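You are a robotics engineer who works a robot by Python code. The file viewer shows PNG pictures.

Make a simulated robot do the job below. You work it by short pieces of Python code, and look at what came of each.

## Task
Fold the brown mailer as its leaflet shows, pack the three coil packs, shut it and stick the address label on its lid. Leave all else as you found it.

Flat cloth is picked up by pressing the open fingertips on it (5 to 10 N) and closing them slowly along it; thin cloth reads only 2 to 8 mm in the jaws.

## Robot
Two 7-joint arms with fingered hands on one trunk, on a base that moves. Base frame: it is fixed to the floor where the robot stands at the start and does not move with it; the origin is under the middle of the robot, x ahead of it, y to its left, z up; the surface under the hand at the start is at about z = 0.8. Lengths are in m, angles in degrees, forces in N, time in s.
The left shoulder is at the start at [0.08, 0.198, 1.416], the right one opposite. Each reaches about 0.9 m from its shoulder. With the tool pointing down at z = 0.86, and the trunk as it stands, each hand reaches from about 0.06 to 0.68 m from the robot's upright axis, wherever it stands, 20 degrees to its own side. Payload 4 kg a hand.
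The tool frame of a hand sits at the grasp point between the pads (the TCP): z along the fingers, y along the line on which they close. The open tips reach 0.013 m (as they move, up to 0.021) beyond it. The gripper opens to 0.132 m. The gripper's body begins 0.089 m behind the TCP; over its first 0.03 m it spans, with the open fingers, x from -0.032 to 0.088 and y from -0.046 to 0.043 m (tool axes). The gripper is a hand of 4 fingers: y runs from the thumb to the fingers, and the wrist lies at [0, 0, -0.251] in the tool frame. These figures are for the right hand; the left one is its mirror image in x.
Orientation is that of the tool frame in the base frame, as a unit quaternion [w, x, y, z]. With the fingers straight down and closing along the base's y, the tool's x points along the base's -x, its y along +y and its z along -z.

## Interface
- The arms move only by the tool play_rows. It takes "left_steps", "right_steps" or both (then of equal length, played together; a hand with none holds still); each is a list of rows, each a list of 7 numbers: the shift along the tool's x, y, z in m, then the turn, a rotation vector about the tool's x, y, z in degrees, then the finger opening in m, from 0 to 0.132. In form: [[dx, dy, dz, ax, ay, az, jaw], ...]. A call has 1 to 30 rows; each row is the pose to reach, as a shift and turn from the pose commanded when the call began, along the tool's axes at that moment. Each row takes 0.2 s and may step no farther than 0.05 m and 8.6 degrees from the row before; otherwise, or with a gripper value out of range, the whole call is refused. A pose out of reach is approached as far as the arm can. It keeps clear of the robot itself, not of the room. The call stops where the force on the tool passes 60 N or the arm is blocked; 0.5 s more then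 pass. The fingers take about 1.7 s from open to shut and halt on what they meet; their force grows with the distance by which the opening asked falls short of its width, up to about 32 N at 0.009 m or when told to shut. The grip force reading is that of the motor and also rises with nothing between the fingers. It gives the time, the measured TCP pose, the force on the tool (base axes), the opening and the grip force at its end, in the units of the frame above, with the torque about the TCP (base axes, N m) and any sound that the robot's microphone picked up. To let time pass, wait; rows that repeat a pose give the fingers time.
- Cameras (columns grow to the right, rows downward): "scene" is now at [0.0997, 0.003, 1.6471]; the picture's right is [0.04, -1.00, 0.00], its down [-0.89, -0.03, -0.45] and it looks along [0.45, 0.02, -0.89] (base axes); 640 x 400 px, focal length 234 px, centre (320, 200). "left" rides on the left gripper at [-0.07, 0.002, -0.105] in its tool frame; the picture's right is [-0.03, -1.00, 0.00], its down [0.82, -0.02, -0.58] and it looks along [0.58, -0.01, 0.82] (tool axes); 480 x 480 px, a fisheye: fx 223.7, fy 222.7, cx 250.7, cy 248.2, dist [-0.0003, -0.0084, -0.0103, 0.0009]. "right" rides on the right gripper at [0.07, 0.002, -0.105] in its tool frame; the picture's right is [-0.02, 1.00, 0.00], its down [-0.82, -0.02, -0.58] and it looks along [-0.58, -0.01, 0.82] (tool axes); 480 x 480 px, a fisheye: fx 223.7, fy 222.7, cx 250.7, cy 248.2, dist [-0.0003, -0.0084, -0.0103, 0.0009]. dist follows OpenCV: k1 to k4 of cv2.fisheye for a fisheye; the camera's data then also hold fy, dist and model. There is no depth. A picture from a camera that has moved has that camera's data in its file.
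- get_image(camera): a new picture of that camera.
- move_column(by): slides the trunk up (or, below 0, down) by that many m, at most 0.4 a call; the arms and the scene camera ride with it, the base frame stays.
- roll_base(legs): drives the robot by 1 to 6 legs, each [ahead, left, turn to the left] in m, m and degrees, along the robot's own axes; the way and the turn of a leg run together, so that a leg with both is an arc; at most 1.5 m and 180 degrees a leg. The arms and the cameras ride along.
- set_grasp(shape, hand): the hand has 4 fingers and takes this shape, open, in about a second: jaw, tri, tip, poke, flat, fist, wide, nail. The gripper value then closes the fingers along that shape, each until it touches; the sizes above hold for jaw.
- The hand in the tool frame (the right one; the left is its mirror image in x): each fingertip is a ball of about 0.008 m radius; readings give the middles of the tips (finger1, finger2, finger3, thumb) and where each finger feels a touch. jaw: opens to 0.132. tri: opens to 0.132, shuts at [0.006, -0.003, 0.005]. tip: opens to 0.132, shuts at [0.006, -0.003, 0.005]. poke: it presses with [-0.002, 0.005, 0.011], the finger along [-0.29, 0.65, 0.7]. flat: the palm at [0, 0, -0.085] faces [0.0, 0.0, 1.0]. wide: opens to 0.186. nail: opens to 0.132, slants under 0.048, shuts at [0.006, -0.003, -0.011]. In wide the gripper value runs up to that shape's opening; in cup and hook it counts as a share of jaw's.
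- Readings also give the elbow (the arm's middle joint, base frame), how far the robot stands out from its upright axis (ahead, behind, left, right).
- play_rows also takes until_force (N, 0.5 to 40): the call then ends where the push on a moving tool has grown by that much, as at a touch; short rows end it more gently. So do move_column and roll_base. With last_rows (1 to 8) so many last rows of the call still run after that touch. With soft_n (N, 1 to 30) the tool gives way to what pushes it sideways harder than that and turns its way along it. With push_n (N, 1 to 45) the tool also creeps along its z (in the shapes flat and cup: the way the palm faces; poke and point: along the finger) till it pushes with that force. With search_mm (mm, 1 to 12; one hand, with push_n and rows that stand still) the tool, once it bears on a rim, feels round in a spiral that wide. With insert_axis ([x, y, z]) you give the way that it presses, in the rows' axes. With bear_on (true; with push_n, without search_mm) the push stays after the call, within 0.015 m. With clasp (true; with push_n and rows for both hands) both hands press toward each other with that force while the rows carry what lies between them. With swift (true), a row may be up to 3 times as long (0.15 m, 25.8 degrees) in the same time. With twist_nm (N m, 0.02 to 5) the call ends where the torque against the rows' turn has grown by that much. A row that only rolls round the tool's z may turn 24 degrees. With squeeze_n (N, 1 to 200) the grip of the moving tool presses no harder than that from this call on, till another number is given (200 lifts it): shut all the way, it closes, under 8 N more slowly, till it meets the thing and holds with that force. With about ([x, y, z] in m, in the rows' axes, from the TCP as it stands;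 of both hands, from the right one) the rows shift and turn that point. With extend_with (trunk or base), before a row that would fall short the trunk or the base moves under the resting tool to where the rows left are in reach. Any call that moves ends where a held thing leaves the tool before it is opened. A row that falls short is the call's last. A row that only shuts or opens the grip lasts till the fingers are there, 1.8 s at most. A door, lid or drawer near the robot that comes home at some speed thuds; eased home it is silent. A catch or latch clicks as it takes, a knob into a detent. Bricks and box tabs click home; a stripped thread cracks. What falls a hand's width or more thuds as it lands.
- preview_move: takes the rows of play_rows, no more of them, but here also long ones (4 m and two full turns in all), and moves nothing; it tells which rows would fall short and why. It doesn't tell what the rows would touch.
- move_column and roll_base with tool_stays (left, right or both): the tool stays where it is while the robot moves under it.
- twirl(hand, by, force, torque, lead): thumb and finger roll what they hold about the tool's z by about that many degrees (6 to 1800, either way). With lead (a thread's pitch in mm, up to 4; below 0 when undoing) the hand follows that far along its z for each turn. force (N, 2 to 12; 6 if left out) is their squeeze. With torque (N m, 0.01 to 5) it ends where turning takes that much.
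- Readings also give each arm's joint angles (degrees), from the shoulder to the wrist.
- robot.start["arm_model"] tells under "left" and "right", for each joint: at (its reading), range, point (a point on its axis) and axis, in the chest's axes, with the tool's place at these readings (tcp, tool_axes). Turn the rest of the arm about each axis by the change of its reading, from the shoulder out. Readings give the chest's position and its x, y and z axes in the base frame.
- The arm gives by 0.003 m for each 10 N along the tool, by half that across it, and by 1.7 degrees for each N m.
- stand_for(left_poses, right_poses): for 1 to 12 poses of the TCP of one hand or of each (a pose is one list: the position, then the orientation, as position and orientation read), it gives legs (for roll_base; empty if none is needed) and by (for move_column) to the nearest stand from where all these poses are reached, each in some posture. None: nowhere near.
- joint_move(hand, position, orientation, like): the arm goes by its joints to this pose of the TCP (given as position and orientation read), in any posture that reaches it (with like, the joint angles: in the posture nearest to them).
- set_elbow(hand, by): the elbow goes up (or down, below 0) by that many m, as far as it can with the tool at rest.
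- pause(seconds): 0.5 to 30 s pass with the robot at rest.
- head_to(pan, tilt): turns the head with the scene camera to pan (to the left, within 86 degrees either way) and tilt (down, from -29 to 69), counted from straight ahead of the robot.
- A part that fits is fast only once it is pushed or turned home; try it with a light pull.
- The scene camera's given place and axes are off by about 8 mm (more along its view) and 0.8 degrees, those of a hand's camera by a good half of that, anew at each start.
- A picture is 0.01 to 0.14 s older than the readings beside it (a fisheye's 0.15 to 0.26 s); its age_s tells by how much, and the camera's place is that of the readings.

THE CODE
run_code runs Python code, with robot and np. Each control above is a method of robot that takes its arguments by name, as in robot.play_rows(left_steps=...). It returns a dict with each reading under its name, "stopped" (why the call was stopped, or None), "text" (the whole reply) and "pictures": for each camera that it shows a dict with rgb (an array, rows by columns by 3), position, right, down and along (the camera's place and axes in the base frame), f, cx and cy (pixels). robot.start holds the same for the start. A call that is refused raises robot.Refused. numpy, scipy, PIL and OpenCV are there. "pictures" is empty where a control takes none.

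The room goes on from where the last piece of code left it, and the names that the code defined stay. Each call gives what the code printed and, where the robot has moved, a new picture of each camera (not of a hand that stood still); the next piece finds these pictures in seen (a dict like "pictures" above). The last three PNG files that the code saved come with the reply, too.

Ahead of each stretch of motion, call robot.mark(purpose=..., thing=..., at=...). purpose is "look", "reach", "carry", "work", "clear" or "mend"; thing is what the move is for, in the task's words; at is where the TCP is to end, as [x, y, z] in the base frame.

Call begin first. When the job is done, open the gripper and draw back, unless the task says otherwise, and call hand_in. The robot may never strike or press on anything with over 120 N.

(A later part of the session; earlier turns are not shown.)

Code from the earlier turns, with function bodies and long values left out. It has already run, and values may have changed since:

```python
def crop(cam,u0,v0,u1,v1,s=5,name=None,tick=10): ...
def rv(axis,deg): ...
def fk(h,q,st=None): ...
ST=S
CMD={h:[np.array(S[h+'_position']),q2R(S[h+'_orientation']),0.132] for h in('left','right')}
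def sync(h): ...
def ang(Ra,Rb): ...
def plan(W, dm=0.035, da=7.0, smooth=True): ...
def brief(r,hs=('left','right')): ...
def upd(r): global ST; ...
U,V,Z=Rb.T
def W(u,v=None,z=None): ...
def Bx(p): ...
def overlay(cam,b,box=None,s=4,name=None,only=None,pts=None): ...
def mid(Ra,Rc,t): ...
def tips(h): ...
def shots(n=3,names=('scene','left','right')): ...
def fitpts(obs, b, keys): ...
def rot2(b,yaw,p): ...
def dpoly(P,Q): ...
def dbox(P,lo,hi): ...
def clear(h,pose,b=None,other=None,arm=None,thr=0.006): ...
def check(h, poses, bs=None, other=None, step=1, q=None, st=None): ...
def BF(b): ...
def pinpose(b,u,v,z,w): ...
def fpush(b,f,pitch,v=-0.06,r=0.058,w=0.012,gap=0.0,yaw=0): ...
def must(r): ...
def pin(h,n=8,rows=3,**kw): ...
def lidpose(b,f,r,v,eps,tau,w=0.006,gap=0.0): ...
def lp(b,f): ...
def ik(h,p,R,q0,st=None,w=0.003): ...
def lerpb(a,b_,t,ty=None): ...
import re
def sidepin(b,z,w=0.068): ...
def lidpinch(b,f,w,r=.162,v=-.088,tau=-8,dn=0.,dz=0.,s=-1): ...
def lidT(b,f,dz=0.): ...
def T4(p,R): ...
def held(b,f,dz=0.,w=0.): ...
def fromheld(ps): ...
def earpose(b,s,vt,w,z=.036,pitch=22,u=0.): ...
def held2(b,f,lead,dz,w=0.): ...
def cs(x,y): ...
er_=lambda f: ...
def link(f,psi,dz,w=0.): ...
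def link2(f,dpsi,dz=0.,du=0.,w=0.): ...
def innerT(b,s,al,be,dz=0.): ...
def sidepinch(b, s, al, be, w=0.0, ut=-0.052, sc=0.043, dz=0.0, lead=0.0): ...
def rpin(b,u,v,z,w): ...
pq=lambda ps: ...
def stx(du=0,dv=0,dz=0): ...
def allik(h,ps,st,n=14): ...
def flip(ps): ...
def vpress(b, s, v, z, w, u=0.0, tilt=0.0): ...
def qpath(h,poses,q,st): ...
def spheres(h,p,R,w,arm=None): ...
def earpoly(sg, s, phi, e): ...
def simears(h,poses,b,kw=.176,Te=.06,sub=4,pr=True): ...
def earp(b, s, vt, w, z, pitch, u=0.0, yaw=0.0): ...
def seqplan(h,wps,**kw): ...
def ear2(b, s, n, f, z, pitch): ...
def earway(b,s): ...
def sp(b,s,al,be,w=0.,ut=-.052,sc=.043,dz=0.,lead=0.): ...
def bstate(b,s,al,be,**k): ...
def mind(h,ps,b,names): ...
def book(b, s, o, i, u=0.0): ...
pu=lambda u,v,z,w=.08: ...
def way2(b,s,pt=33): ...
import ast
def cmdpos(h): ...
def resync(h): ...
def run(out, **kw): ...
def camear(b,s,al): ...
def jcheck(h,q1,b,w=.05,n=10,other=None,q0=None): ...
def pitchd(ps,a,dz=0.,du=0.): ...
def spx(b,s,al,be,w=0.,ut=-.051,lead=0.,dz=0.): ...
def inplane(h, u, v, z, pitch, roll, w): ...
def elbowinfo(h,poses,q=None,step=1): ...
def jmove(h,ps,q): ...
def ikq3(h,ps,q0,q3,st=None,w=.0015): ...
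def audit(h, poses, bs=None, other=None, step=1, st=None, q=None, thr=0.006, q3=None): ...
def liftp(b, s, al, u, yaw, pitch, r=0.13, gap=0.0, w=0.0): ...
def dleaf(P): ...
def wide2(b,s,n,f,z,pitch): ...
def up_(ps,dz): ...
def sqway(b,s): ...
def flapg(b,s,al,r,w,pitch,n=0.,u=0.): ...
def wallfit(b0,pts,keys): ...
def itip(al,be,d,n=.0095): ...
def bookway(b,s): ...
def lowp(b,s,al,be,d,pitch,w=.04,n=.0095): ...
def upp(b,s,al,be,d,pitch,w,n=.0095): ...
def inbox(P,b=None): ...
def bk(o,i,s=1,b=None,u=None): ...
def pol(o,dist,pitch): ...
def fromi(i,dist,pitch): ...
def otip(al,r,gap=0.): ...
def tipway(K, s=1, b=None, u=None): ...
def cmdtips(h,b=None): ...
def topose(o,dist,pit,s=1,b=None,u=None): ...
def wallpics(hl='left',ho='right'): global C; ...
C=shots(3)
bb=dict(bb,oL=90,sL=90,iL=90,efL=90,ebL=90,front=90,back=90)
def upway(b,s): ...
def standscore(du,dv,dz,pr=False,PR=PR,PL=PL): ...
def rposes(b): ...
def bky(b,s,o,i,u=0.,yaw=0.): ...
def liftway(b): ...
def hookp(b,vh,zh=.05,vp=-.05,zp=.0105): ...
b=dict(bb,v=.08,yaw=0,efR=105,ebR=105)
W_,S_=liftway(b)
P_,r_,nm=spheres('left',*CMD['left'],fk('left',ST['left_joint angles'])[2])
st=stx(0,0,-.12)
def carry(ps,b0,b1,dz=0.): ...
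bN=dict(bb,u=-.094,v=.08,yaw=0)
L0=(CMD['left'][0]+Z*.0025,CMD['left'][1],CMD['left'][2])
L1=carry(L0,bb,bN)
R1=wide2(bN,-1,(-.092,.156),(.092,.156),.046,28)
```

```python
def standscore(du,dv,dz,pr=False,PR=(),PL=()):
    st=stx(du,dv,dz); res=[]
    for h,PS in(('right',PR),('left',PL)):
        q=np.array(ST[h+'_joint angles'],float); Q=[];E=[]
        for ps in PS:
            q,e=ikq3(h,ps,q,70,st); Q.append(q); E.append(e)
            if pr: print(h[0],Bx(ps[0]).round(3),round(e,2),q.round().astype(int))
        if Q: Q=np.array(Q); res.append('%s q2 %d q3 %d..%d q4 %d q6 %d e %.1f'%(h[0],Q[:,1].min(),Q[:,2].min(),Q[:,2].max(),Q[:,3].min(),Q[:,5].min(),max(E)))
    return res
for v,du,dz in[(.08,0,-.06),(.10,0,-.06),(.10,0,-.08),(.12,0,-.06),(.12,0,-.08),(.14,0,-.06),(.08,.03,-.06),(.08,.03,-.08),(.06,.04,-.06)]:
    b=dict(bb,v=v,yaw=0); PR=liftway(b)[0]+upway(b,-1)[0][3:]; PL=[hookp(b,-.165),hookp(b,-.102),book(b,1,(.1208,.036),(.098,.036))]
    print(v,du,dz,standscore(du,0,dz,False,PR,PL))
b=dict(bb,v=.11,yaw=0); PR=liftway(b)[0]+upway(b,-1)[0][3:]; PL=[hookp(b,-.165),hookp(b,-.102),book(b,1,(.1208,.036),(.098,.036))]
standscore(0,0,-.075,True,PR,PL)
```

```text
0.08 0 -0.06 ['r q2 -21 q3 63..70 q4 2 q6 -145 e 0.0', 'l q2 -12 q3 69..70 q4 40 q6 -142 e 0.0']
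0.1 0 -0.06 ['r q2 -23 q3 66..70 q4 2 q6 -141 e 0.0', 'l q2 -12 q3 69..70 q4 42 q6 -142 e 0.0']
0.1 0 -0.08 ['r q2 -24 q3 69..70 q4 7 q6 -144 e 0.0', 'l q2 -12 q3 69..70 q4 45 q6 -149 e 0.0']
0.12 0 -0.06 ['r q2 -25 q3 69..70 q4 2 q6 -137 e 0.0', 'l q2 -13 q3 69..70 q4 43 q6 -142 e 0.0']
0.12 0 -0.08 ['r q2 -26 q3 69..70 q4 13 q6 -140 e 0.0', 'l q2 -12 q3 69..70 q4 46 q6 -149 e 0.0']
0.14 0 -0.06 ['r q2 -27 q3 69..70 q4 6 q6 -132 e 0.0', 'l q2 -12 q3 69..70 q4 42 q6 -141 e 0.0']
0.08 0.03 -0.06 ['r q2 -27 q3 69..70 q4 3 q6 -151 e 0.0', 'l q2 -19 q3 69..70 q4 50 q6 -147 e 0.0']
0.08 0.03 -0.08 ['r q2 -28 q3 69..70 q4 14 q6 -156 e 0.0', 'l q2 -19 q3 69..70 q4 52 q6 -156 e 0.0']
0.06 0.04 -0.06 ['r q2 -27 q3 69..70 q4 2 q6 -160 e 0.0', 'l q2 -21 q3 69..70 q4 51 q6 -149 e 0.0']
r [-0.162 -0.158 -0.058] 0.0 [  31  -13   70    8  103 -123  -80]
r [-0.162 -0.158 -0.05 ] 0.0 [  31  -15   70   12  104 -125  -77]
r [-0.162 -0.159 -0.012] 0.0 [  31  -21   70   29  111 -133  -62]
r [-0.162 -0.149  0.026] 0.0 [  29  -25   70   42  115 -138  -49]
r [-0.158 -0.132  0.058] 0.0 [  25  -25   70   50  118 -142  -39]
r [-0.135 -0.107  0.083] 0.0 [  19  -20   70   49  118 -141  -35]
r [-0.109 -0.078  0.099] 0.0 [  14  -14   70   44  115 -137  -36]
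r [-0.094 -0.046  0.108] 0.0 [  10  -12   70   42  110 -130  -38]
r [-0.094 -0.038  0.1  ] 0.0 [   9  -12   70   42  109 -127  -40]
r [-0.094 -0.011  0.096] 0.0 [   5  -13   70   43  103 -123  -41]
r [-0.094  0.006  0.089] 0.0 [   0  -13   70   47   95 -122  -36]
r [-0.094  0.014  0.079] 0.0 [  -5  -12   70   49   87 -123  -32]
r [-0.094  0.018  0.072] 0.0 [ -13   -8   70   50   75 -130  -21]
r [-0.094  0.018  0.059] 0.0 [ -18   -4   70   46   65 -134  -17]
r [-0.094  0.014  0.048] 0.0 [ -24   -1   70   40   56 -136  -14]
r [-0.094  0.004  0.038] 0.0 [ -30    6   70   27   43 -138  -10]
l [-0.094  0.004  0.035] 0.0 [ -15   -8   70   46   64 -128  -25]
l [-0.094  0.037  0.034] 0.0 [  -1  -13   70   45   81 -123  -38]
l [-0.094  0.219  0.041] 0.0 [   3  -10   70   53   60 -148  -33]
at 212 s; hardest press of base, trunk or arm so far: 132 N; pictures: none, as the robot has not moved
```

```python
bN=dict(bb,u=-.094,v=.11,yaw=0)
L0=(CMD['left'][0]+Z*.0025,CMD['left'][1],CMD['left'][2]); L1=carry(L0,bb,bN)
R1=wide2(bN,-1,(-.092,.156),(.092,.156),.046,28)
robot.mark(purpose='reach',thing='right side of the mailer',at=[float(x) for x in CMD['right'][0]])
r=upd(robot.move_column(by=-.08,tool_stays='both')); brief(r); must(r)
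print(CMD['left'][0],cmdpos('left'),CMD['right'][0],cmdpos('right'))
```

```text
t 214.3 stopped: None
  left p [0.2995 0.0245 0.8354] err [ 1.6 -0.2  2.4] 0.4 F [0.2, 0.9, 3.2] T [0.03, -0.02, 0.01] w 0.0163 g 8.8 q [ -19.   -1.   54.   53.   47. -138.  -20.]
  right p [ 0.3496 -0.1748  0.8321] err [ 0.6 -0.3  2.5] 0.2 F [0.3, -1.6, -0.8] T [0.0, -0.01, 0.0] w 0.1501 g 0.0 q [  19.    7.   50.   21.  104. -130.   26.]
  * left_touch [[-0.0181, 0.0025, 0.003], [0.0179, 0.0034, 0.0031], [0.0182, -0.0059, 0.0023], [-0.0183, -0.0072, 0.003]]
  * right_touch [None, [-0.0148, 0.0373, -0.0695], None, [0.0171, -0.0548, -0.0442]]
  * right hand out of reach, approached as far as the arm can row 1
  * hardest press of base, trunk or arm so far 132 N
  * stops so far 4
[0.2979 0.0247 0.833 ] [0.2984 0.0245 0.836 ] [ 0.349  -0.1745  0.8296] [ 0.3495 -0.1759  0.8315]
at 214 s; hardest press of base, trunk or arm so far: 132 N; pictures: scene, left
```

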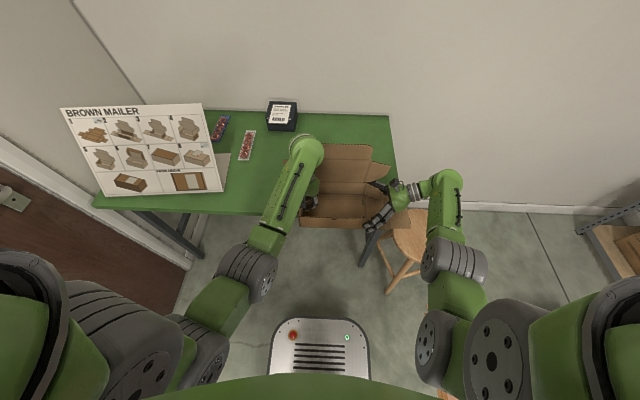

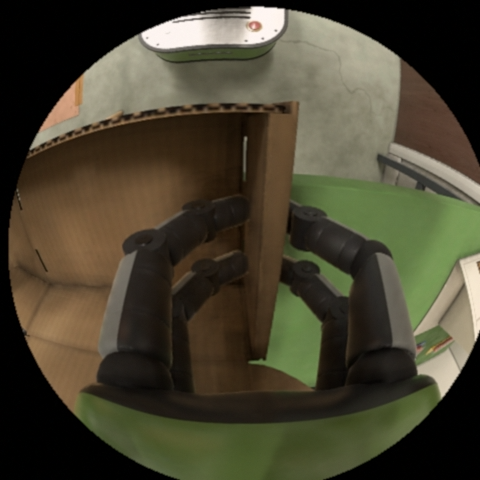

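```python
pl=cmdpos('left'); pr_=cmdpos('right'); sync('left'); sync('right'); CMD['left'][0]=pl; CMD['right'][0]=pr_
CMD['right'][2]=.15; CMD['left'][2]=.0066
L0=(pl+Z*.001,CMD['left'][1],.002); L1=carry(L0,bb,bN)
Ra=(pr_,CMD['right'][1],.165); Rb_=(pr_,CMD['right'][1],.18); R1=(R1[0],R1[1],.18)
n=7; sm=lambda t:t*t*(3-2*t)
def lerp(a,b,t): return (a[0]*(1-t)+b[0]*t,mid(a[1],b[1],t),a[2]*(1-t)+b[2]*t)
outL=[L0,L0]+[lerp(L0,L1,sm(k/n)) for k in range(1,n+1)]; outR=[Ra,Rb_]+[lerp(Rb_,R1,sm(k/n)) for k in range(1,n+1)]
robot.mark(purpose='carry',thing='the mailer, sideways to bring its right side into reach',at=[float(x) for x in L1[0]])
r=run({'left':outL+[outL[-1]],'right':outR+[outR[-1]]},squeeze_n=13)
bb=dict(bN,efR=15,ebR=15,front=88,back=88); C=shots(3)
print(inbox(tips('left')).round(4)); print(inbox(tips('right')).round(4),ST['right_fingertips'])
overlay(C['right'],bb,(60,20,440,380),3,'a.png',only=['slotR0','slotR1','slotL0','slotL1','base','front','back','efR','ebR'])
```

```text
t 217.6 stopped: None
  left p [0.2675 0.1621 0.8361] err [ 0.   2.1 -0.9] 0.2 F [-0.8, 0.1, 0.8] T [0.01, -0.04, -0.03] w 0.0155 g 12.4 q [  -1.   -6.   55.   60.   48. -139.  -38.]
  right p [ 0.3255 -0.1     0.8264] err [ 0.  -1.1 -0.4] 0.3 F [0.1, 0.7, -0.3] T [0.0, 0.0, 0.02] w 0.1819 g 0.0 q [  10.   -5.   56.   30.   99. -116.   25.]
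  * left_touch [[-0.0177, 0.003, 0.0034], [0.0192, 0.0051, 0.0034], [0.0174, -0.006, 0.0015], [-0.0189, -0.0073, 0.0033]]
  * left joints allow a turn about the tool's z of [150.0, -220.0]
  * right joints allow a turn about the tool's z of [160.0, -210.0]
  * hardest press of base, trunk or arm so far 132 N
  * stops so far 4
[[-0.0143  0.1008  0.0322]
 [ 0.0229  0.1008  0.032 ]
 [ 0.023   0.1203  0.0342]
 [-0.0132  0.1211  0.0342]]
[[ 0.0988 -0.1596  0.0467]
 [ 0.0991 -0.1764  0.0156]
 [-0.0992 -0.1772  0.0145]
 [-0.0981 -0.1619  0.0486]] [[0.0174, 0.0991, -0.0098], [-0.0179, 0.0993, -0.0099], [-0.0185, -0.099, -0.0101], [0.0188, -0.0978, -0.0127]]
at 218 s; hardest press of base, trunk or arm so far: 132 N; pictures: scene, right, left, a.png
```

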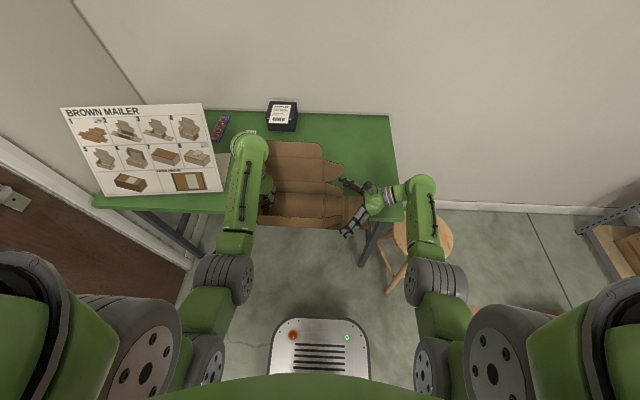

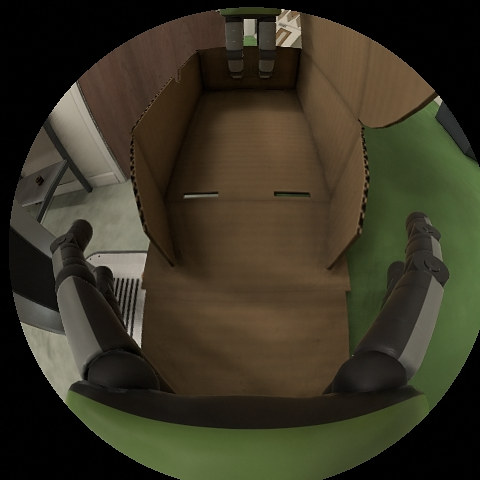

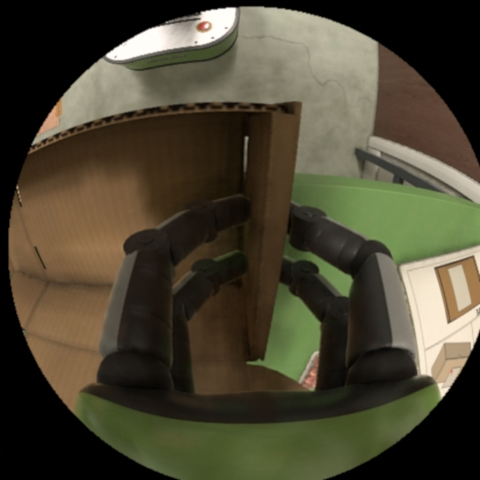

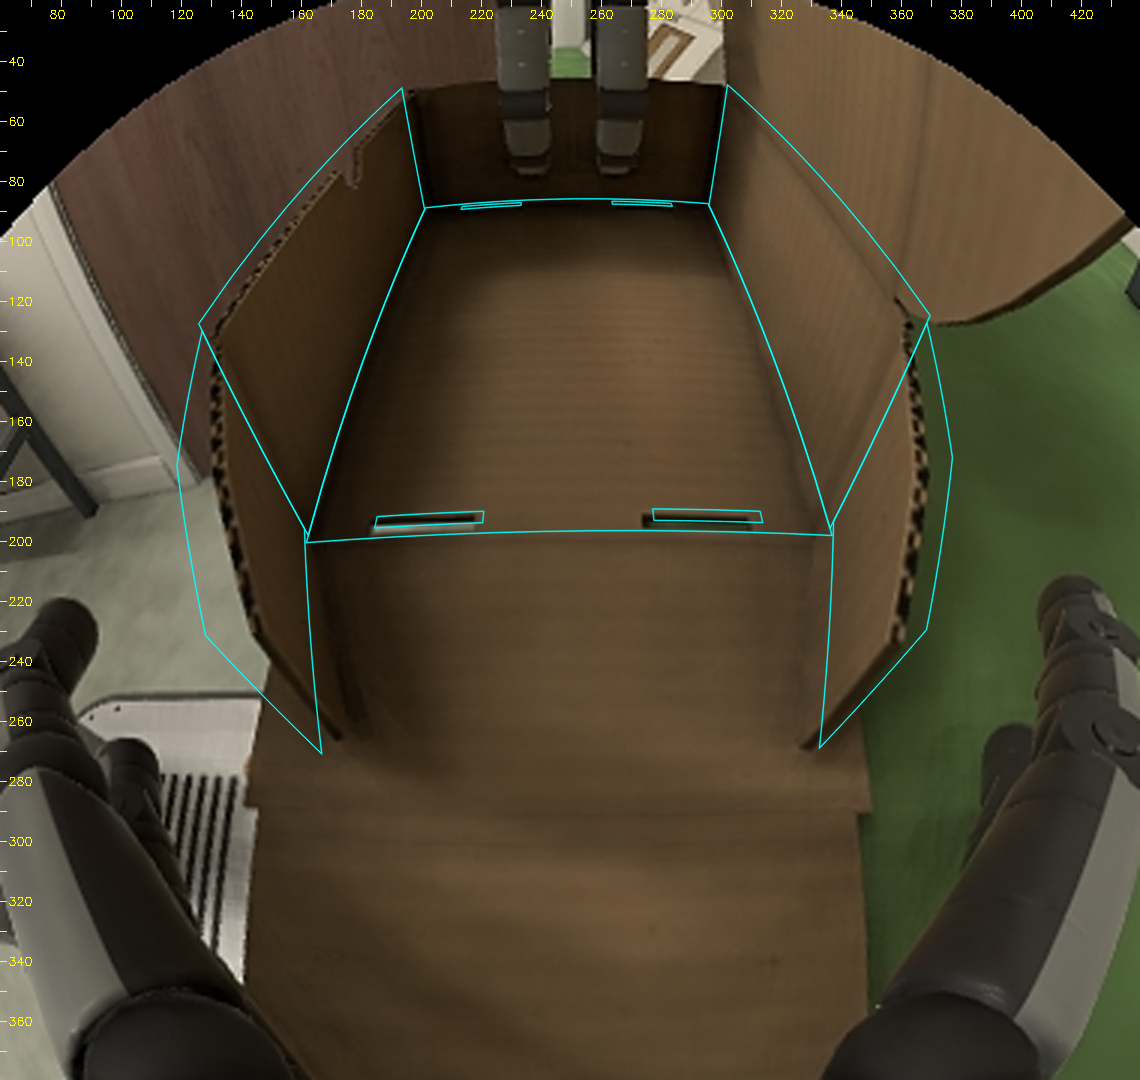

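```python
obs=[('right','slotR0',0,183.5,193.5),('right','slotR0',1,218,191.5),('right','slotR0',2,218,196),('right','slotR1',0,273.5,190.5),('right','slotR1',1,309.5,191),('right','slotR1',2,310,196),('right','efR',1,172,266),('right','ebR',1,327,269),('right','efR',3,131.5,176),('right','ebR',3,368,174)]
b2=wallfit(bb,obs,['u','v','yaw','front','back','efR','ebR'])
bb=dict(b2,front=90,back=90)
EP=[(.091,.157),(.083,.153),(.075,.150),(.067,.148),(.059,.146),(.051,.142),(.044,.137),(.037,.129),(.034,.117),(.034,.104),(.034,.095),(.034,.090)]
PE=[wide2(bb,-1,(-a,v),(a,v),.046,28) for a,v in EP]
res=simears('right',[tuple(CMD['right'])]+PE,bb)
audit('right',PE[::3],None,other=tuple(CMD['left']))
```

```text
[-1.4 -1.1 -0.5 -0.7 -0.9 -1.4  0.5 -0.3  0.7  0.1  1.  -1.1  0.7  3.9 -0.4  2.  -0.3 -2.5  0.2 -0.9] {'u': -0.0956, 'v': 0.1089, 'yaw': -0.4293, 'front': 92.9488, 'back': 89.7552, 'efR': 20.6289, 'ebR': 15.9762}
Traceback (most recent call last):
  File "code162", line 6, in <module>
    res=simears('right',[tuple(CMD['right'])]+PE,bb)
  File "code66", line 35, in simears
    y=x[sg]; x[sg]=minimize(E,y,method='L-BFGS-B',bounds=[(y[0]-6,y[0]+6),(max(x0[sg][1],y[1]-5),y[1]+12)]).x
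                   ~~~~~~~~^^^^^^^^^^^^^^^^^^^^^^^^^^^^^^^^^^^^^^^^^^^^^^^^^^^^^^^^^^^^^^^^^^^^^^^^^^^^^^^^
  File "code66", line 34, in E
    pen=np.maximum(0,r+.001-dpoly(P,earpoly(sg,s,*y))); return 1000*(.5*kw*np.radians(y[0]-x0[sg][0])**2+Te*np.radians(y[1])+1500*(pen**2).sum())
                                    ~~~~~~~^^^^^^^^^
  File "code66", line 25, in earpoly
    d=np.array([0,s,0])*np.cos(e)+inn*np.sin(e); return np.array([sg*.07,s*.109,.002])+EP[:,:1]*d+EP[:,1:]*up
                                                                                       ~~^^^^^^
TypeError: list indices must be integers or slices, not tuple
at 218 s; hardest press of base, trunk or arm so far: 132 N; pictures: none, as the robot has not moved
```

```python
EP=np.array([(0,.003),(.066,.003),(.066,.053),(.041,.067),(0,.069)])
res=simears('right',[tuple(CMD['right'])]+PE,bb)
audit('right',PE[::3],None,other=tuple(CMD['left']))
```

```text
1 [ 0.    -0.16   0.027] 0.166 [90. 21.] midb 22 [90. 16.] midb 17 ['table/tip 6']
2 [-0.    -0.161  0.03 ] 0.15 [90. 21.] tipb 18 [90. 16.] midb 14 ['table/tip 6']
3 [-0.    -0.162  0.032] 0.134 [90. 21.] tipb 10 [90. 16.] tipb 7 ['table/tip 6', 'oR/tip 4']
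4 [-0.    -0.161  0.032] 0.118 [90. 21.] tipb 1 [92. 16.] tipb -0 ['table/tip 6', 'oR/tip 3']
5 [-0.    -0.159  0.032] 0.102 [99. 21.] tipb -0 [101.  19.] tipa -0 ['table/tip 6', 'oR/tip 3']
6 [-0.    -0.155  0.032] 0.086 [106.  27.] tipb -0 [106.  27.] tipb -0 ['table/tip 6', 'oR/tip 3']
7 [-0.    -0.15   0.032] 0.072 [111.  35.] tipb -0 [111.  35.] tipb -0 ['table/tip 6', 'oR/tip 3']
8 [-0.    -0.142  0.032] 0.058 [119.  44.] tipb -1 [119.  44.] tipb -1 ['table/tip 6', 'oR/tip 3']
9 [-0.    -0.13   0.032] 0.052 [133.  53.] tipb -1 [133.  53.] tipb -1 ['table/tip 6', 'front/tip -1', 'back/tip -1', 'oR/tip 3']
10 [-0.    -0.117  0.032] 0.052 [136.  78.] tipa -1 [136.  78.] tipa -1 ['table/tip 6', 'base/tip 6', 'front/tip -2', 'back/tip -2', 'oR/tip 3', 'dR/prox 4']
11 [-0.    -0.108  0.032] 0.052 [128. 106.] distb -1 [128. 106.] distb -1 ['table/tip 6', 'base/tip 3', 'front/tip -9', 'back/tip -9', 'lid/tip 4', 'oR/tip 3']
12 [-0.    -0.103  0.032] 0.052 [125. 117.] distb -1 [125. 117.] distb -1 ['table/tip 6', 'base/tip 3', 'front/dist -9', 'back/dist -9', 'lid/dist 3', 'oR/tip 4']
0 r [-0.097 -0.051  0.027]  [  11   -6   70    9   96 -110   16] ['table/tip 6']
1 r [-0.097 -0.052  0.032]  [  11   -7   70   11   97 -111   18] ['table/tip 6']
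2 r [-0.097 -0.041  0.032]  [   9   -7   70   12   96 -110   18] ['table/tip 6']
3 r [-0.096 -0.008  0.032]  [   5   -9   70   14   95 -105   18] ['table/tip 6']
lowest q2 -9
at 218 s; hardest press of base, trunk or arm so far: 132 N; pictures: none, as the robot has not moved
```

```python
ES=[(.091,.158),(.083,.156),(.075,.154),(.067,.152),(.059,.150),(.051,.146),(.044,.140),(.037,.130),(.034,.117),(.034,.105),(.034,.096),(.034,.091)]
PE=[wide2(bb,-1,(-a,v),(a,v),.048,28) for a,v in ES]
res=simears('right',[tuple(CMD['right'])]+PE,bb,kw=4)
```

```text
1 [ 0.    -0.161  0.029] 0.166 [90. 21.] midb 23 [90. 16.] midb 18 []
2 [-0.    -0.164  0.032] 0.15 [90. 21.] tipb 19 [90. 16.] midb 15 []
3 [-0.    -0.166  0.034] 0.134 [90. 21.] tipb 11 [90. 16.] tipb 8 ['oR/tip 6']
4 [-0.    -0.165  0.034] 0.118 [90. 21.] tipb 3 [90. 16.] tipb -0 ['oR/tip 5']
5 [-0.    -0.163  0.034] 0.102 [91. 26.] tipb -0 [91. 26.] tipb -0 ['oR/tip 5']
6 [-0.    -0.159  0.034] 0.086 [91. 39.] tipb -0 [91. 39.] tipb -0 ['oR/tip 5']
7 [-0.    -0.153  0.034] 0.072 [91. 52.] tipb -1 [91. 52.] tipb -1 ['oR/tip 5']
8 [-0.    -0.143  0.034] 0.058 [90. 71.] tipb -1 [90. 71.] tipb -1 ['oR/tip 5']
9 [-0.    -0.13   0.034] 0.052 [90. 92.] tipb -1 [90. 92.] tipb -1 ['oR/tip 5']
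10 [-0.    -0.118  0.034] 0.052 [ 90. 110.] tipb -1 [ 90. 110.] tipb -1 ['oR/tip 5']
11 [-0.    -0.109  0.034] 0.052 [ 89. 123.] tipb -1 [ 89. 123.] tipb -1 ['base/tip 5', 'oR/tip 5']
12 [-0.    -0.104  0.034] 0.052 [ 89. 129.] tipb -0 [ 89. 129.] tipb -0 ['base/tip 5', 'oR/tip 5']
at 218 s; hardest press of base, trunk or arm so far: 132 N; pictures: none, as the robot has not moved
```

```python
robot.mark(purpose='work',thing='right ears of the mailer',at=[float(x) for x in PE[-1][0]])
r=run({'right':PE+[PE[-1]]},until_force=16,squeeze_n=25)
print(inbox(tips('right')).round(4),ST['right_fingertips'])
C=shots(2)
overlay(C['right'],dict(bb,efR=128,ebR=128),(60,20,440,380),3,'a.png',only=['base','front','back','efR','ebR'])
```

```text
t 221.7 stopped: None
  right p [ 0.3112 -0.0488  0.8349] err [ 0.5 -1.2  0.4] 0.1 F [1.2, -1.3, -0.5] T [0.01, -0.02, 0.02] w 0.0463 g 1.6 q [   3.   -8.   58.   34.   96. -108.   27.]
  * left_touch [[-0.0182, 0.0016, 0.0027], [0.019, 0.003, 0.0028], [0.0171, -0.0051, 0.0012], [-0.0188, -0.008, 0.0029]]
  * right_touch [[0.0225, 0.0276, 0.0118], None, None, [0.0232, -0.0322, 0.0128]]
  * right joints allow a turn about the tool's z of [150.0, -210.0]
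  * hardest press of base, trunk or arm so far 132 N
  * stops so far 4
[[ 0.0271 -0.0927  0.049 ]
 [ 0.0295 -0.1093  0.0162]
 [-0.0283 -0.1101  0.0169]
 [-0.0299 -0.0932  0.0498]] [[0.0183, 0.0269, 0.0043], [-0.0185, 0.0293, 0.0051], [-0.0182, -0.0285, 0.0041], [0.0188, -0.0301, 0.0035]]
at 222 s; hardest press of base, trunk or arm so far: 132 N; pictures: scene, right, a.png
```

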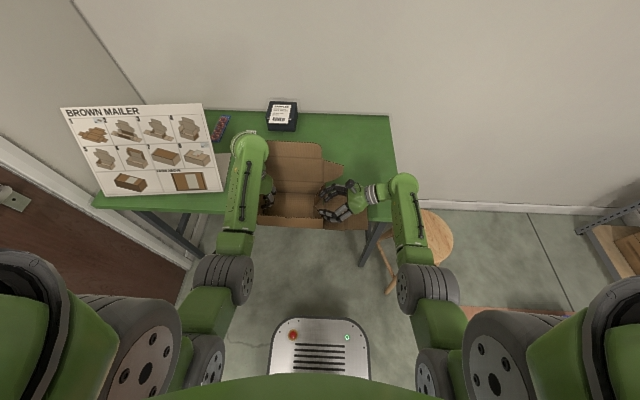

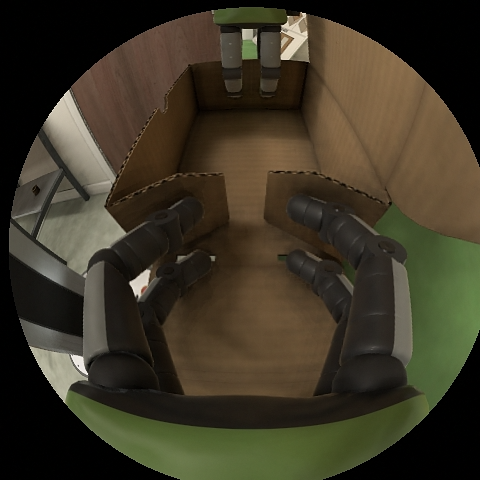

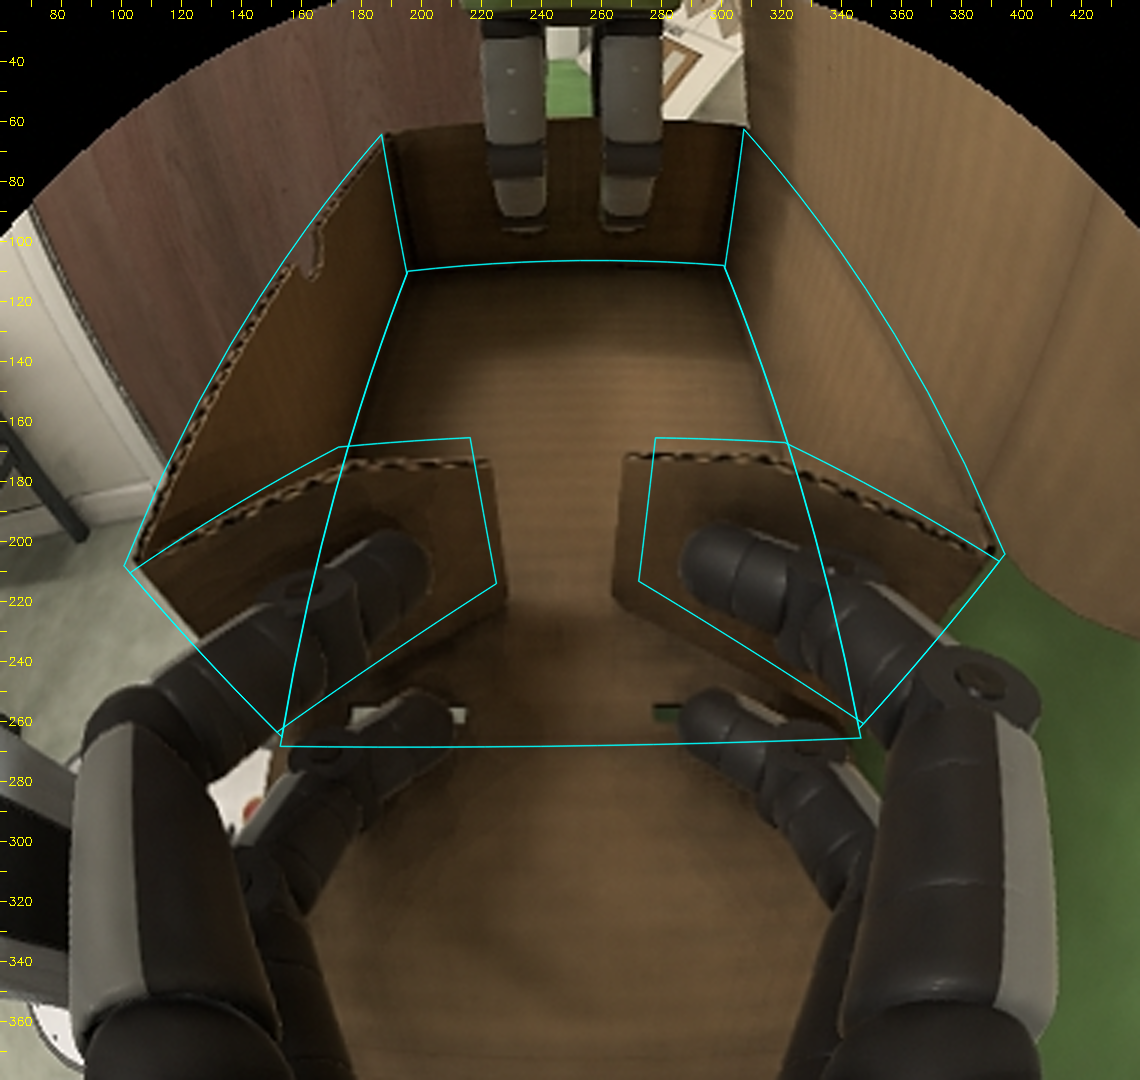

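```python
for w in [0,.01,.02,.035,.052,.07,.09,.11,.132,.16]:
    t=robot.preview_move(right_steps=[[0,0,0,0,0,0,w]])['text']
    m=re.search(r'right fingertips at the last pose[^\[]*(\[\[.*?\]\])',t); Tp=np.array(ast.literal_eval(m.group(1))); print(w,((Tp-CMD['right'][0])@CMD['right'][1]).round(4).tolist())
print(t)
r=upd(robot.get_image(camera='right')); print(r['text'][:600])
```

```text
0 [[0.0178, 0.0288, 0.0046], [-0.0181, 0.0323, 0.0053], [-0.0185, -0.0305, 0.0046], [0.018, -0.0306, 0.005]]
0.01 [[0.0178, 0.0288, 0.0046], [-0.0181, 0.0323, 0.0053], [-0.0185, -0.0305, 0.0046], [0.018, -0.0306, 0.005]]
0.02 [[0.0178, 0.0288, 0.0046], [-0.0181, 0.0323, 0.0053], [-0.0185, -0.0305, 0.0046], [0.018, -0.0306, 0.005]]
0.035 [[0.0178, 0.0288, 0.0046], [-0.0181, 0.0323, 0.0053], [-0.0185, -0.0305, 0.0046], [0.018, -0.0306, 0.005]]
0.052 [[0.0178, 0.0288, 0.0046], [-0.0181, 0.0323, 0.0053], [-0.0185, -0.0305, 0.0046], [0.018, -0.0306, 0.005]]
0.07 [[0.0178, 0.0288, 0.0046], [-0.0181, 0.0323, 0.0053], [-0.0185, -0.0305, 0.0046], [0.018, -0.0306, 0.005]]
0.09 [[0.0178, 0.0288, 0.0046], [-0.0181, 0.0323, 0.0053], [-0.0185, -0.0305, 0.0046], [0.018, -0.0306, 0.005]]
0.11 [[0.0178, 0.0288, 0.0046], [-0.0181, 0.0323, 0.0053], [-0.0185, -0.0305, 0.0046], [0.018, -0.0306, 0.005]]
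0.132 [[0.0178, 0.0288, 0.0046], [-0.0181, 0.0323, 0.0053], [-0.0185, -0.0305, 0.0046], [0.018, -0.0306, 0.005]]
0.16 [[0.0178, 0.0288, 0.0046], [-0.0181, 0.0323, 0.0053], [-0.0185, -0.0305, 0.0046], [0.018, -0.0306, 0.005]]
every row is in reach
right fingertips at the last pose, as now bent (base frame): [[0.336, -0.029, 0.848], [0.343, -0.044, 0.816], [0.282, -0.059, 0.816], [0.278, -0.042, 0.848]]
taken
at 222 s; hardest press of base, trunk or arm so far: 132 N; pictures: scene
```

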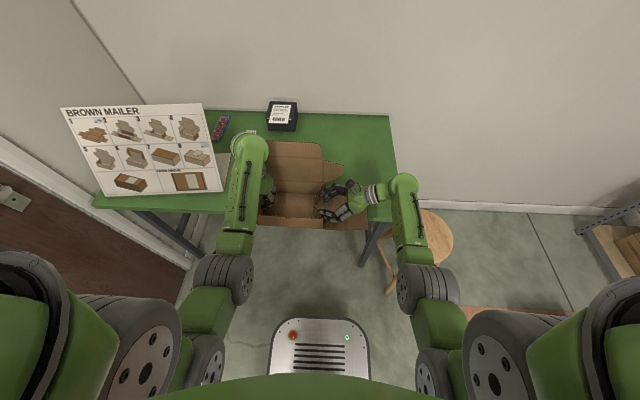

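```python
P=[wide2(bb,-1,(-.034,v),(.034,v),z,28) for v,z in[(.086,.048),(.083,.048),(.083,.048)]]
r=run({'right':P},until_force=12); must(r)
P=[wide2(bb,-1,(-.034+du,v),(.034+du,v),z,28) for v,z,du in[(.092,.048,0),(.112,.048,0),(.14,.05,0),(.172,.056,0),(.20,.066,-.004),(.218,.076,-.01)]]
robot.mark(purpose='clear',thing='right ears of the mailer',at=[float(x) for x in P[-1][0]])
r=run({'right':P}); must(r)
C=shots(3)
overlay(C['right'],dict(bb,efR=62,ebR=62),(130,20,370,260),5,'a.png',only=['base','front','back','efR','ebR'])
print(inbox(tips('right')).round(4),ST['right_fingertips'])
```

```text
t 223.1 stopped: None
  right p [ 0.3092 -0.0397  0.8339] err [ 0.3  0.1 -0.6] 0.2 F [0.4, -2.3, -0.8] T [0.01, -0.01, 0.0] w 0.0494 g 0.7 q [   2.   -9.   57.   34.   96. -106.   27.]
  * left_touch [[-0.0183, 0.0019, 0.0031], [0.0197, 0.0033, 0.0035], [0.0183, -0.0063, 0.0019], [-0.0188, -0.0074, 0.0028]]
  * right_touch [[0.0231, 0.0379, 0.01], None, None, [0.0228, -0.0348, 0.0133]]
  * right joints allow a turn about the tool's z of [160.0, -210.0]
  * hardest press of base, trunk or arm so far 132 N
  * stops so far 4
!! stopped in row 5 (right hand): the held thing left the tool; the commanded pose is now the measured one
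t 224.4 stopped: stopped in row 5 (right hand): the held thing left the tool; the commanded pose is now the measured one
  right p [ 0.3207 -0.0965  0.8357] err [ 0.5 -1.3 -0.4] 0.0 F [-0.2, 0.1, 0.0] T [0.01, 0.01, -0.02] w 0.0528 g 0.1 q [  10.   -8.   58.   32.   99. -116.   27.]
  * left_touch [[-0.0183, 0.0035, 0.0024], [0.0189, 0.0041, 0.0034], [0.0177, -0.0067, 0.0022], [-0.0194, -0.0077, 0.0014]]
  * right joints allow a turn about the tool's z of [150.0, -210.0]
  * hardest press of base, trunk or arm so far 132 N
  * stops so far 4
  * stopped in row 5 (right hand) the held thing left the tool; the commanded pose is now the measured one
Traceback (most recent call last):
  File "code167", line 5, in <module>
    r=run({'right':P}); must(r)
                        ~~~~^^^
  File "code30", line 3, in must
    if r['stopped']: raise RuntimeError(r['stopped'])
                     ^^^^^^^^^^^^^^^^^^^^^^^^^^^^^^^^
RuntimeError: stopped in row 5 (right hand): the held thing left the tool; the commanded pose is now the measured one
at 224 s; hardest press of base, trunk or arm so far: 132 N; pictures: scene, right
```

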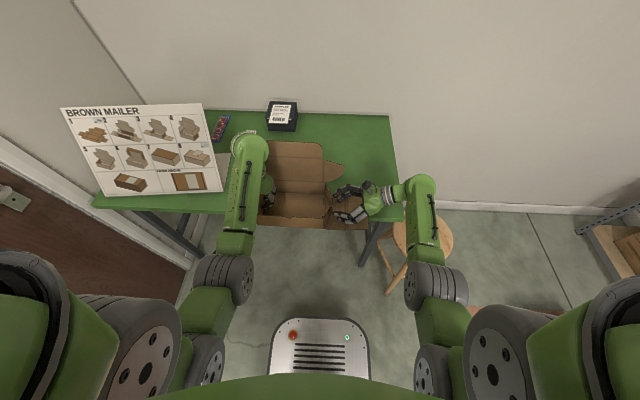

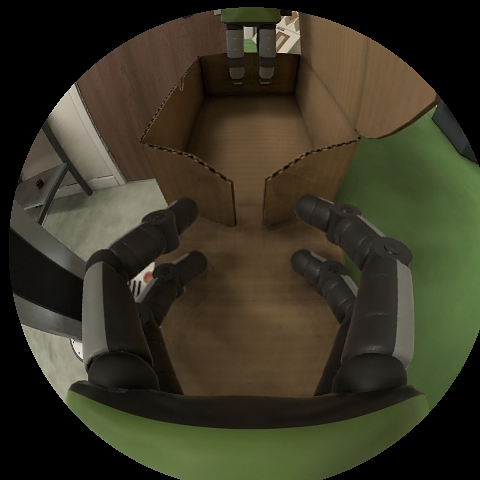

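```python
C=shots(3); print(ST['right_fingertips'])
crop(C['right'],130,100,370,260,5,'a.png')
# table's front edge near the flap, seen from above
overlay(C['scene'],bb,(240,130,420,250),6,'b.png',only=['base','iR','oR'],pts=[W(-.12,v,0) for v in(-.25,-.2,-.15,.25,.3)])
```

```text
[[0.0181, 0.0327, 0.0056], [-0.0174, 0.035, 0.0057], [-0.0189, -0.0346, 0.0046], [0.0177, -0.0338, 0.0051]]
at 224 s; hardest press of base, trunk or arm so far: 132 N; pictures: a.png, b.png
```

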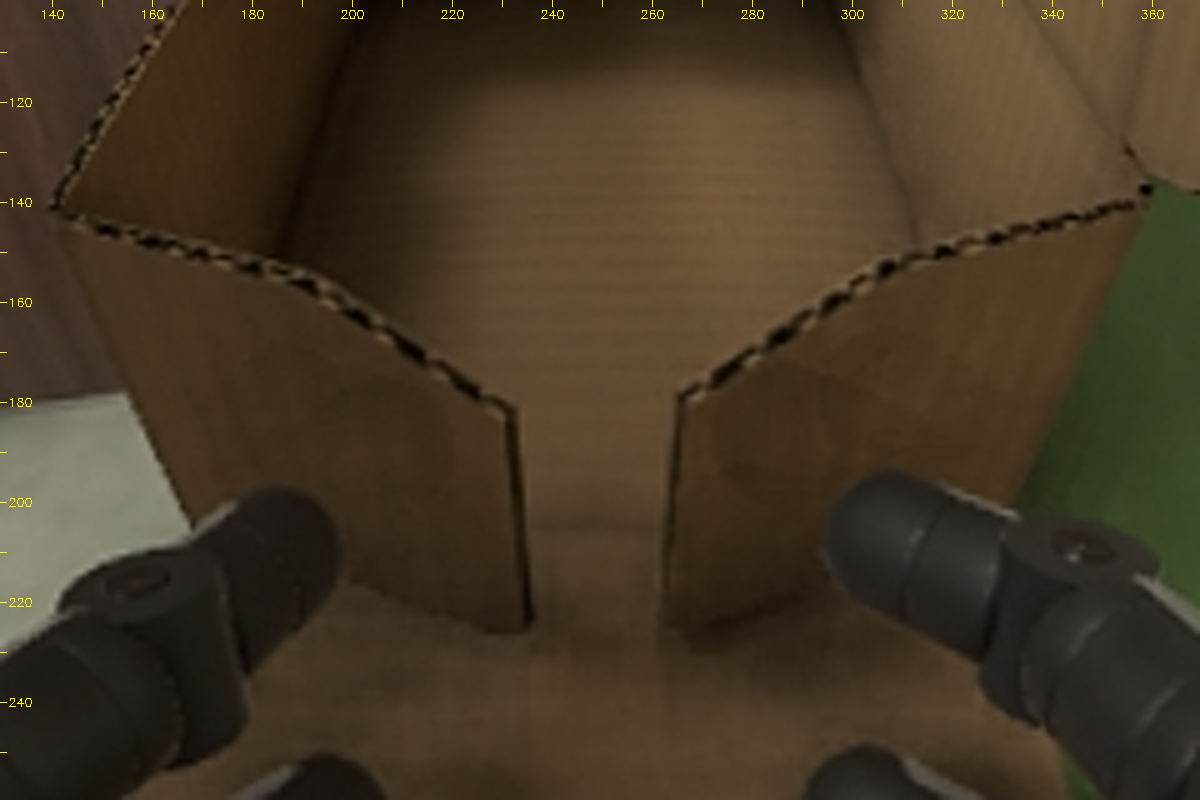

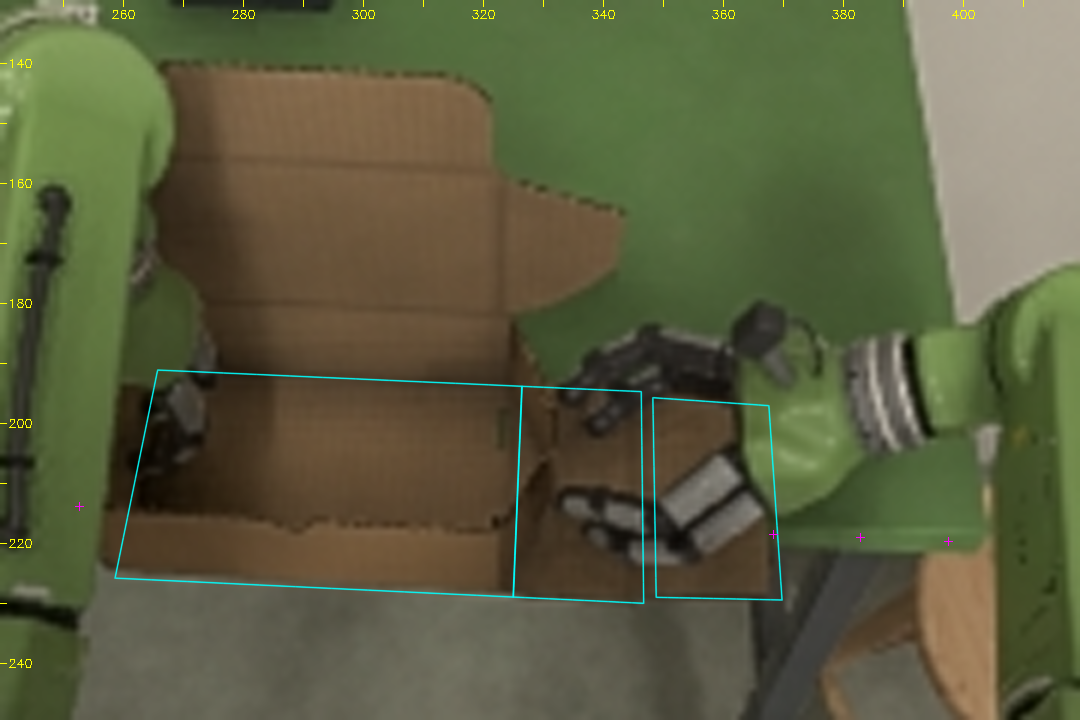

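```python
obs=[('right','efR',2,232,181.5),('right','ebR',2,265.5,179.5),('right','efR',1,235,225),('right','ebR',1,263,224),('right','efR',4,141,141.5),('right','ebR',4,359,138)]
b2=wallfit(dict(bb,efR=70,ebR=70),obs,['u','v','efR','ebR','front','back'])
bb=dict(bb,efR=b2['efR'],ebR=b2['ebR'],u=-.0955,v=.109,yaw=-.3)
def lowy(b,s,al,d,pitch,w,u,yaw,gap=0.,be=0):
    o=itip(al,be,d,.0095+gap); p,R,w=book(b,s,o,pol(o,w+.016,pitch),u); F,R0=BF(b); c=F(u+.018,s*o[0],o[1]); Y=rv([0,0,1],s*yaw); return (c+Y@(p-c),Y@R,w)
F,R0=BF(bb); Rs=lowy(bb,-1,0,.055,25,.03,-.066,6,.008); Rc=CMD['right'][1]
WR=[(F(-.008,-.205,.062),mid(Rc,Rs[1],.12),.046),(F(-.035,-.255,.082),mid(Rc,Rs[1],.5),.036),(F(-.072,-.295,.055),mid(Rc,Rs[1],.9),.03),(F(-.078,-.292,.016),Rs[1],.03),Rs]
def hookp(b,vh,zh=.05,vp=-.048,zp=.0105,yaw=7): return bky(b,1,(vp,zp),(vh,zh),.002,yaw)
resync('left'); oc,ic=cmdtips('left'); print(oc,ic)
WL=[book(bb,1,(.133,.042),(.085,.040),.004),book(bb,1,(.128,.102),(.072,.102),.0),bky(bb,1,(.04,.104),(-.04,.118),.0,4),hookp(bb,-.152,.098,-.046,.062),hookp(bb,-.152,.056,-.048,.017)]
out=plan({'left':WL,'right':WR},dm=.03,da=7.5); print(len(out['left']))
print([round(p[2],3) for p in out['left']]); print([round(p[2],3) for p in out['right']])
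audit('right',out['right'],bb,other=out['left'],step=3,thr=.01)
audit('left',out['left'],bb,other=out['right'],step=3,thr=.008)
```

```text
[ 1.4 -0.9 -0.1 -1.   0.9  2.6 -0.9  1.8 -2.4 -2.5  0.6 -1.7] {'u': -0.0972, 'v': 0.1167, 'efR': 66.4622, 'ebR': 65.9484, 'front': 92.2092, 'back': 89.5966}
[0.1186 0.0317] [0.1007 0.0301]
17
[0.017, 0.031, 0.034, 0.035, 0.037, 0.039, 0.042, 0.047, 0.052, 0.057, 0.063, 0.07, 0.078, 0.087, 0.095, 0.096, 0.095]
[0.049, 0.046, 0.044, 0.042, 0.04, 0.037, 0.036, 0.034, 0.033, 0.032, 0.031, 0.03, 0.03, 0.03, 0.03, 0.03, 0.03]
0 r [-0.101 -0.073  0.051]  [  13   -9   70   19  100 -118   19] []
3 r [-0.115 -0.122  0.074]  [  21  -13   70   28  107 -130    9] []
6 r [-0.134 -0.149  0.082]  [  26  -17   70   35  112 -138   -8] []
9 r [-0.161 -0.18   0.066]  [  32  -19   70   34  116 -143  -31] []
12 r [-0.173 -0.184  0.039]  [  34  -19   70   28  112 -140  -54] []
15 r [-0.171 -0.166  0.011]  [  31  -18   70   21  105 -131  -70] []
16 r [-0.162 -0.13   0.007]  [  26  -21   70   24  103 -123  -71] ['iR/tip 8']
lowest q2 -21
0 l [-0.09   0.218  0.04 ]  [   0  -12   70   45   43 -130  -44] ['lid/cam 5', 'tuck/fore -0', 'efL/tip 6', 'ebL/tip 6', 'oL/tip 5', 'iL/tip 2', 'dL/cam 5']
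1 l [-0.091  0.218  0.046]  [   1  -12   70   46   46 -132  -44] ['lid/cam 6', 'tuck/wrist 4', 'dL/cam 6']
2 l [-0.092  0.217  0.056]  [   1  -12   70   48   48 -135  -42] ['lid/cam 6', 'dL/cam 6']
3 l [-0.093  0.216  0.073]  [   1  -11   70   50   53 -140  -38] ['lid/cam 6', 'tuck/cam 7', 'dL/cam 6']
4 l [-0.093  0.214  0.09 ]  [   1  -10   70   52   58 -147  -33] ['tuck/cam 6']
5 l [-0.094  0.211  0.103]  [   1  -10   70   54   63 -152  -28] ['tuck/cam 6']
6 l [-0.095  0.207  0.108]  [   1   -9   70   55   67 -155  -25] ['tuck/cam 6']
7 l [-0.096  0.194  0.111]  [   1   -9   70   55   70 -156  -21] ['tuck/cam 6']
8 l [-0.097  0.172  0.113]  [  -1  -10   70   56   73 -156  -18] ['tuck/cam 7']
9 l [-0.097  0.147  0.115]  [  -3  -10   70   56   74 -155  -15] ['tuck/cam 8']
12 l [-0.1    0.059  0.109]  [ -11  -10   70   55   70 -142  -13] []
15 l [-0.1    0.008  0.068]  [ -15  -13   70   49   60 -122  -23] []
16 l [-0.1    0.008  0.041]  [ -14  -14   70   45   57 -115  -29] ['base/tip 5']
lowest q2 -14
at 224 s; hardest press of base, trunk or arm so far: 132 N; pictures: scene
```

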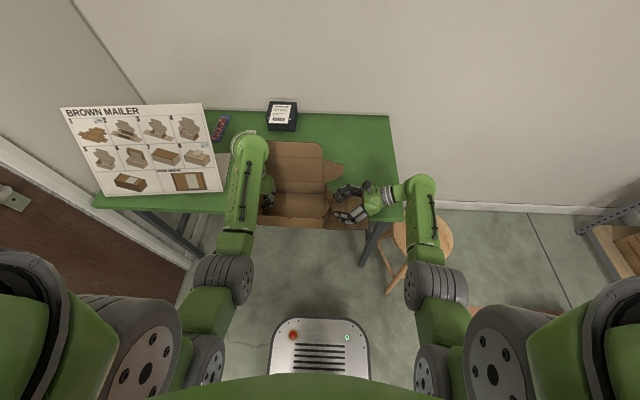

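```python
WR=[(F(-.008,-.205,.062),mid(Rc,Rs[1],.12),.03),(F(-.035,-.255,.082),mid(Rc,Rs[1],.5),.03),(F(-.070,-.292,.055),mid(Rc,Rs[1],.88),.03),(F(-.076,-.284,.012),Rs[1],.03)]
WL=[book(bb,1,(.133,.044),(.085,.042),.0),book(bb,1,(.128,.102),(.072,.102),-.010),bky(bb,1,(.04,.104),(-.04,.118),-.008,4),hookp(bb,-.152,.092,-.046,.056)]
out=plan({'left':WL,'right':WR},dm=.03,da=7.5); print(len(out['left']))
robot.mark(purpose='reach',thing='right ears (left hand) and right side flap (right hand) of the mailer',at=[float(x) for x in WL[-1][0]])
r=run(out)
C=shots(3)
overlay(C['right'],bb,(60,40,440,400),3,'a.png',only=['base','iR','oR','efR','ebR'],pts=[W(-.12,v,0) for v in(-.2,-.15,-.1,-.05,0)])
overlay(C['left'],bb,(60,40,440,400),3,'b.png',only=['base','front','efR','ebR','iR'])
```

```text
15
t 228.4 stopped: None
  left p [ 0.3065 -0.0431  0.8813] err [0.8 1.6 2.6] 0.4 F [0.3, 0.1, 0.3] T [-0.03, -0.01, 0.0] w 0.0955 g 0.1 q [ -15.  -12.   72.   49.   62. -126.  -20.]
  right p [ 0.2763 -0.242   0.8118] err [-1.9 -1.8 -0.2] 0.3 F [-0.7, -0.5, -0.4] T [0.02, -0.04, -0.01] w 0.0304 g 0.1 q [  33.  -13.   46.   50.  116. -143.  -52.]
  * left joints allow a turn about the tool's z of [170.0, -200.0]
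  * right joints allow a turn about the tool's z of [250.0, -130.0]
  * hardest press of base, trunk or arm so far 132 N
  * stops so far 4
at 228 s; hardest press of base, trunk or arm so far: 132 N; pictures: scene, right, left, a.png, b.png
```

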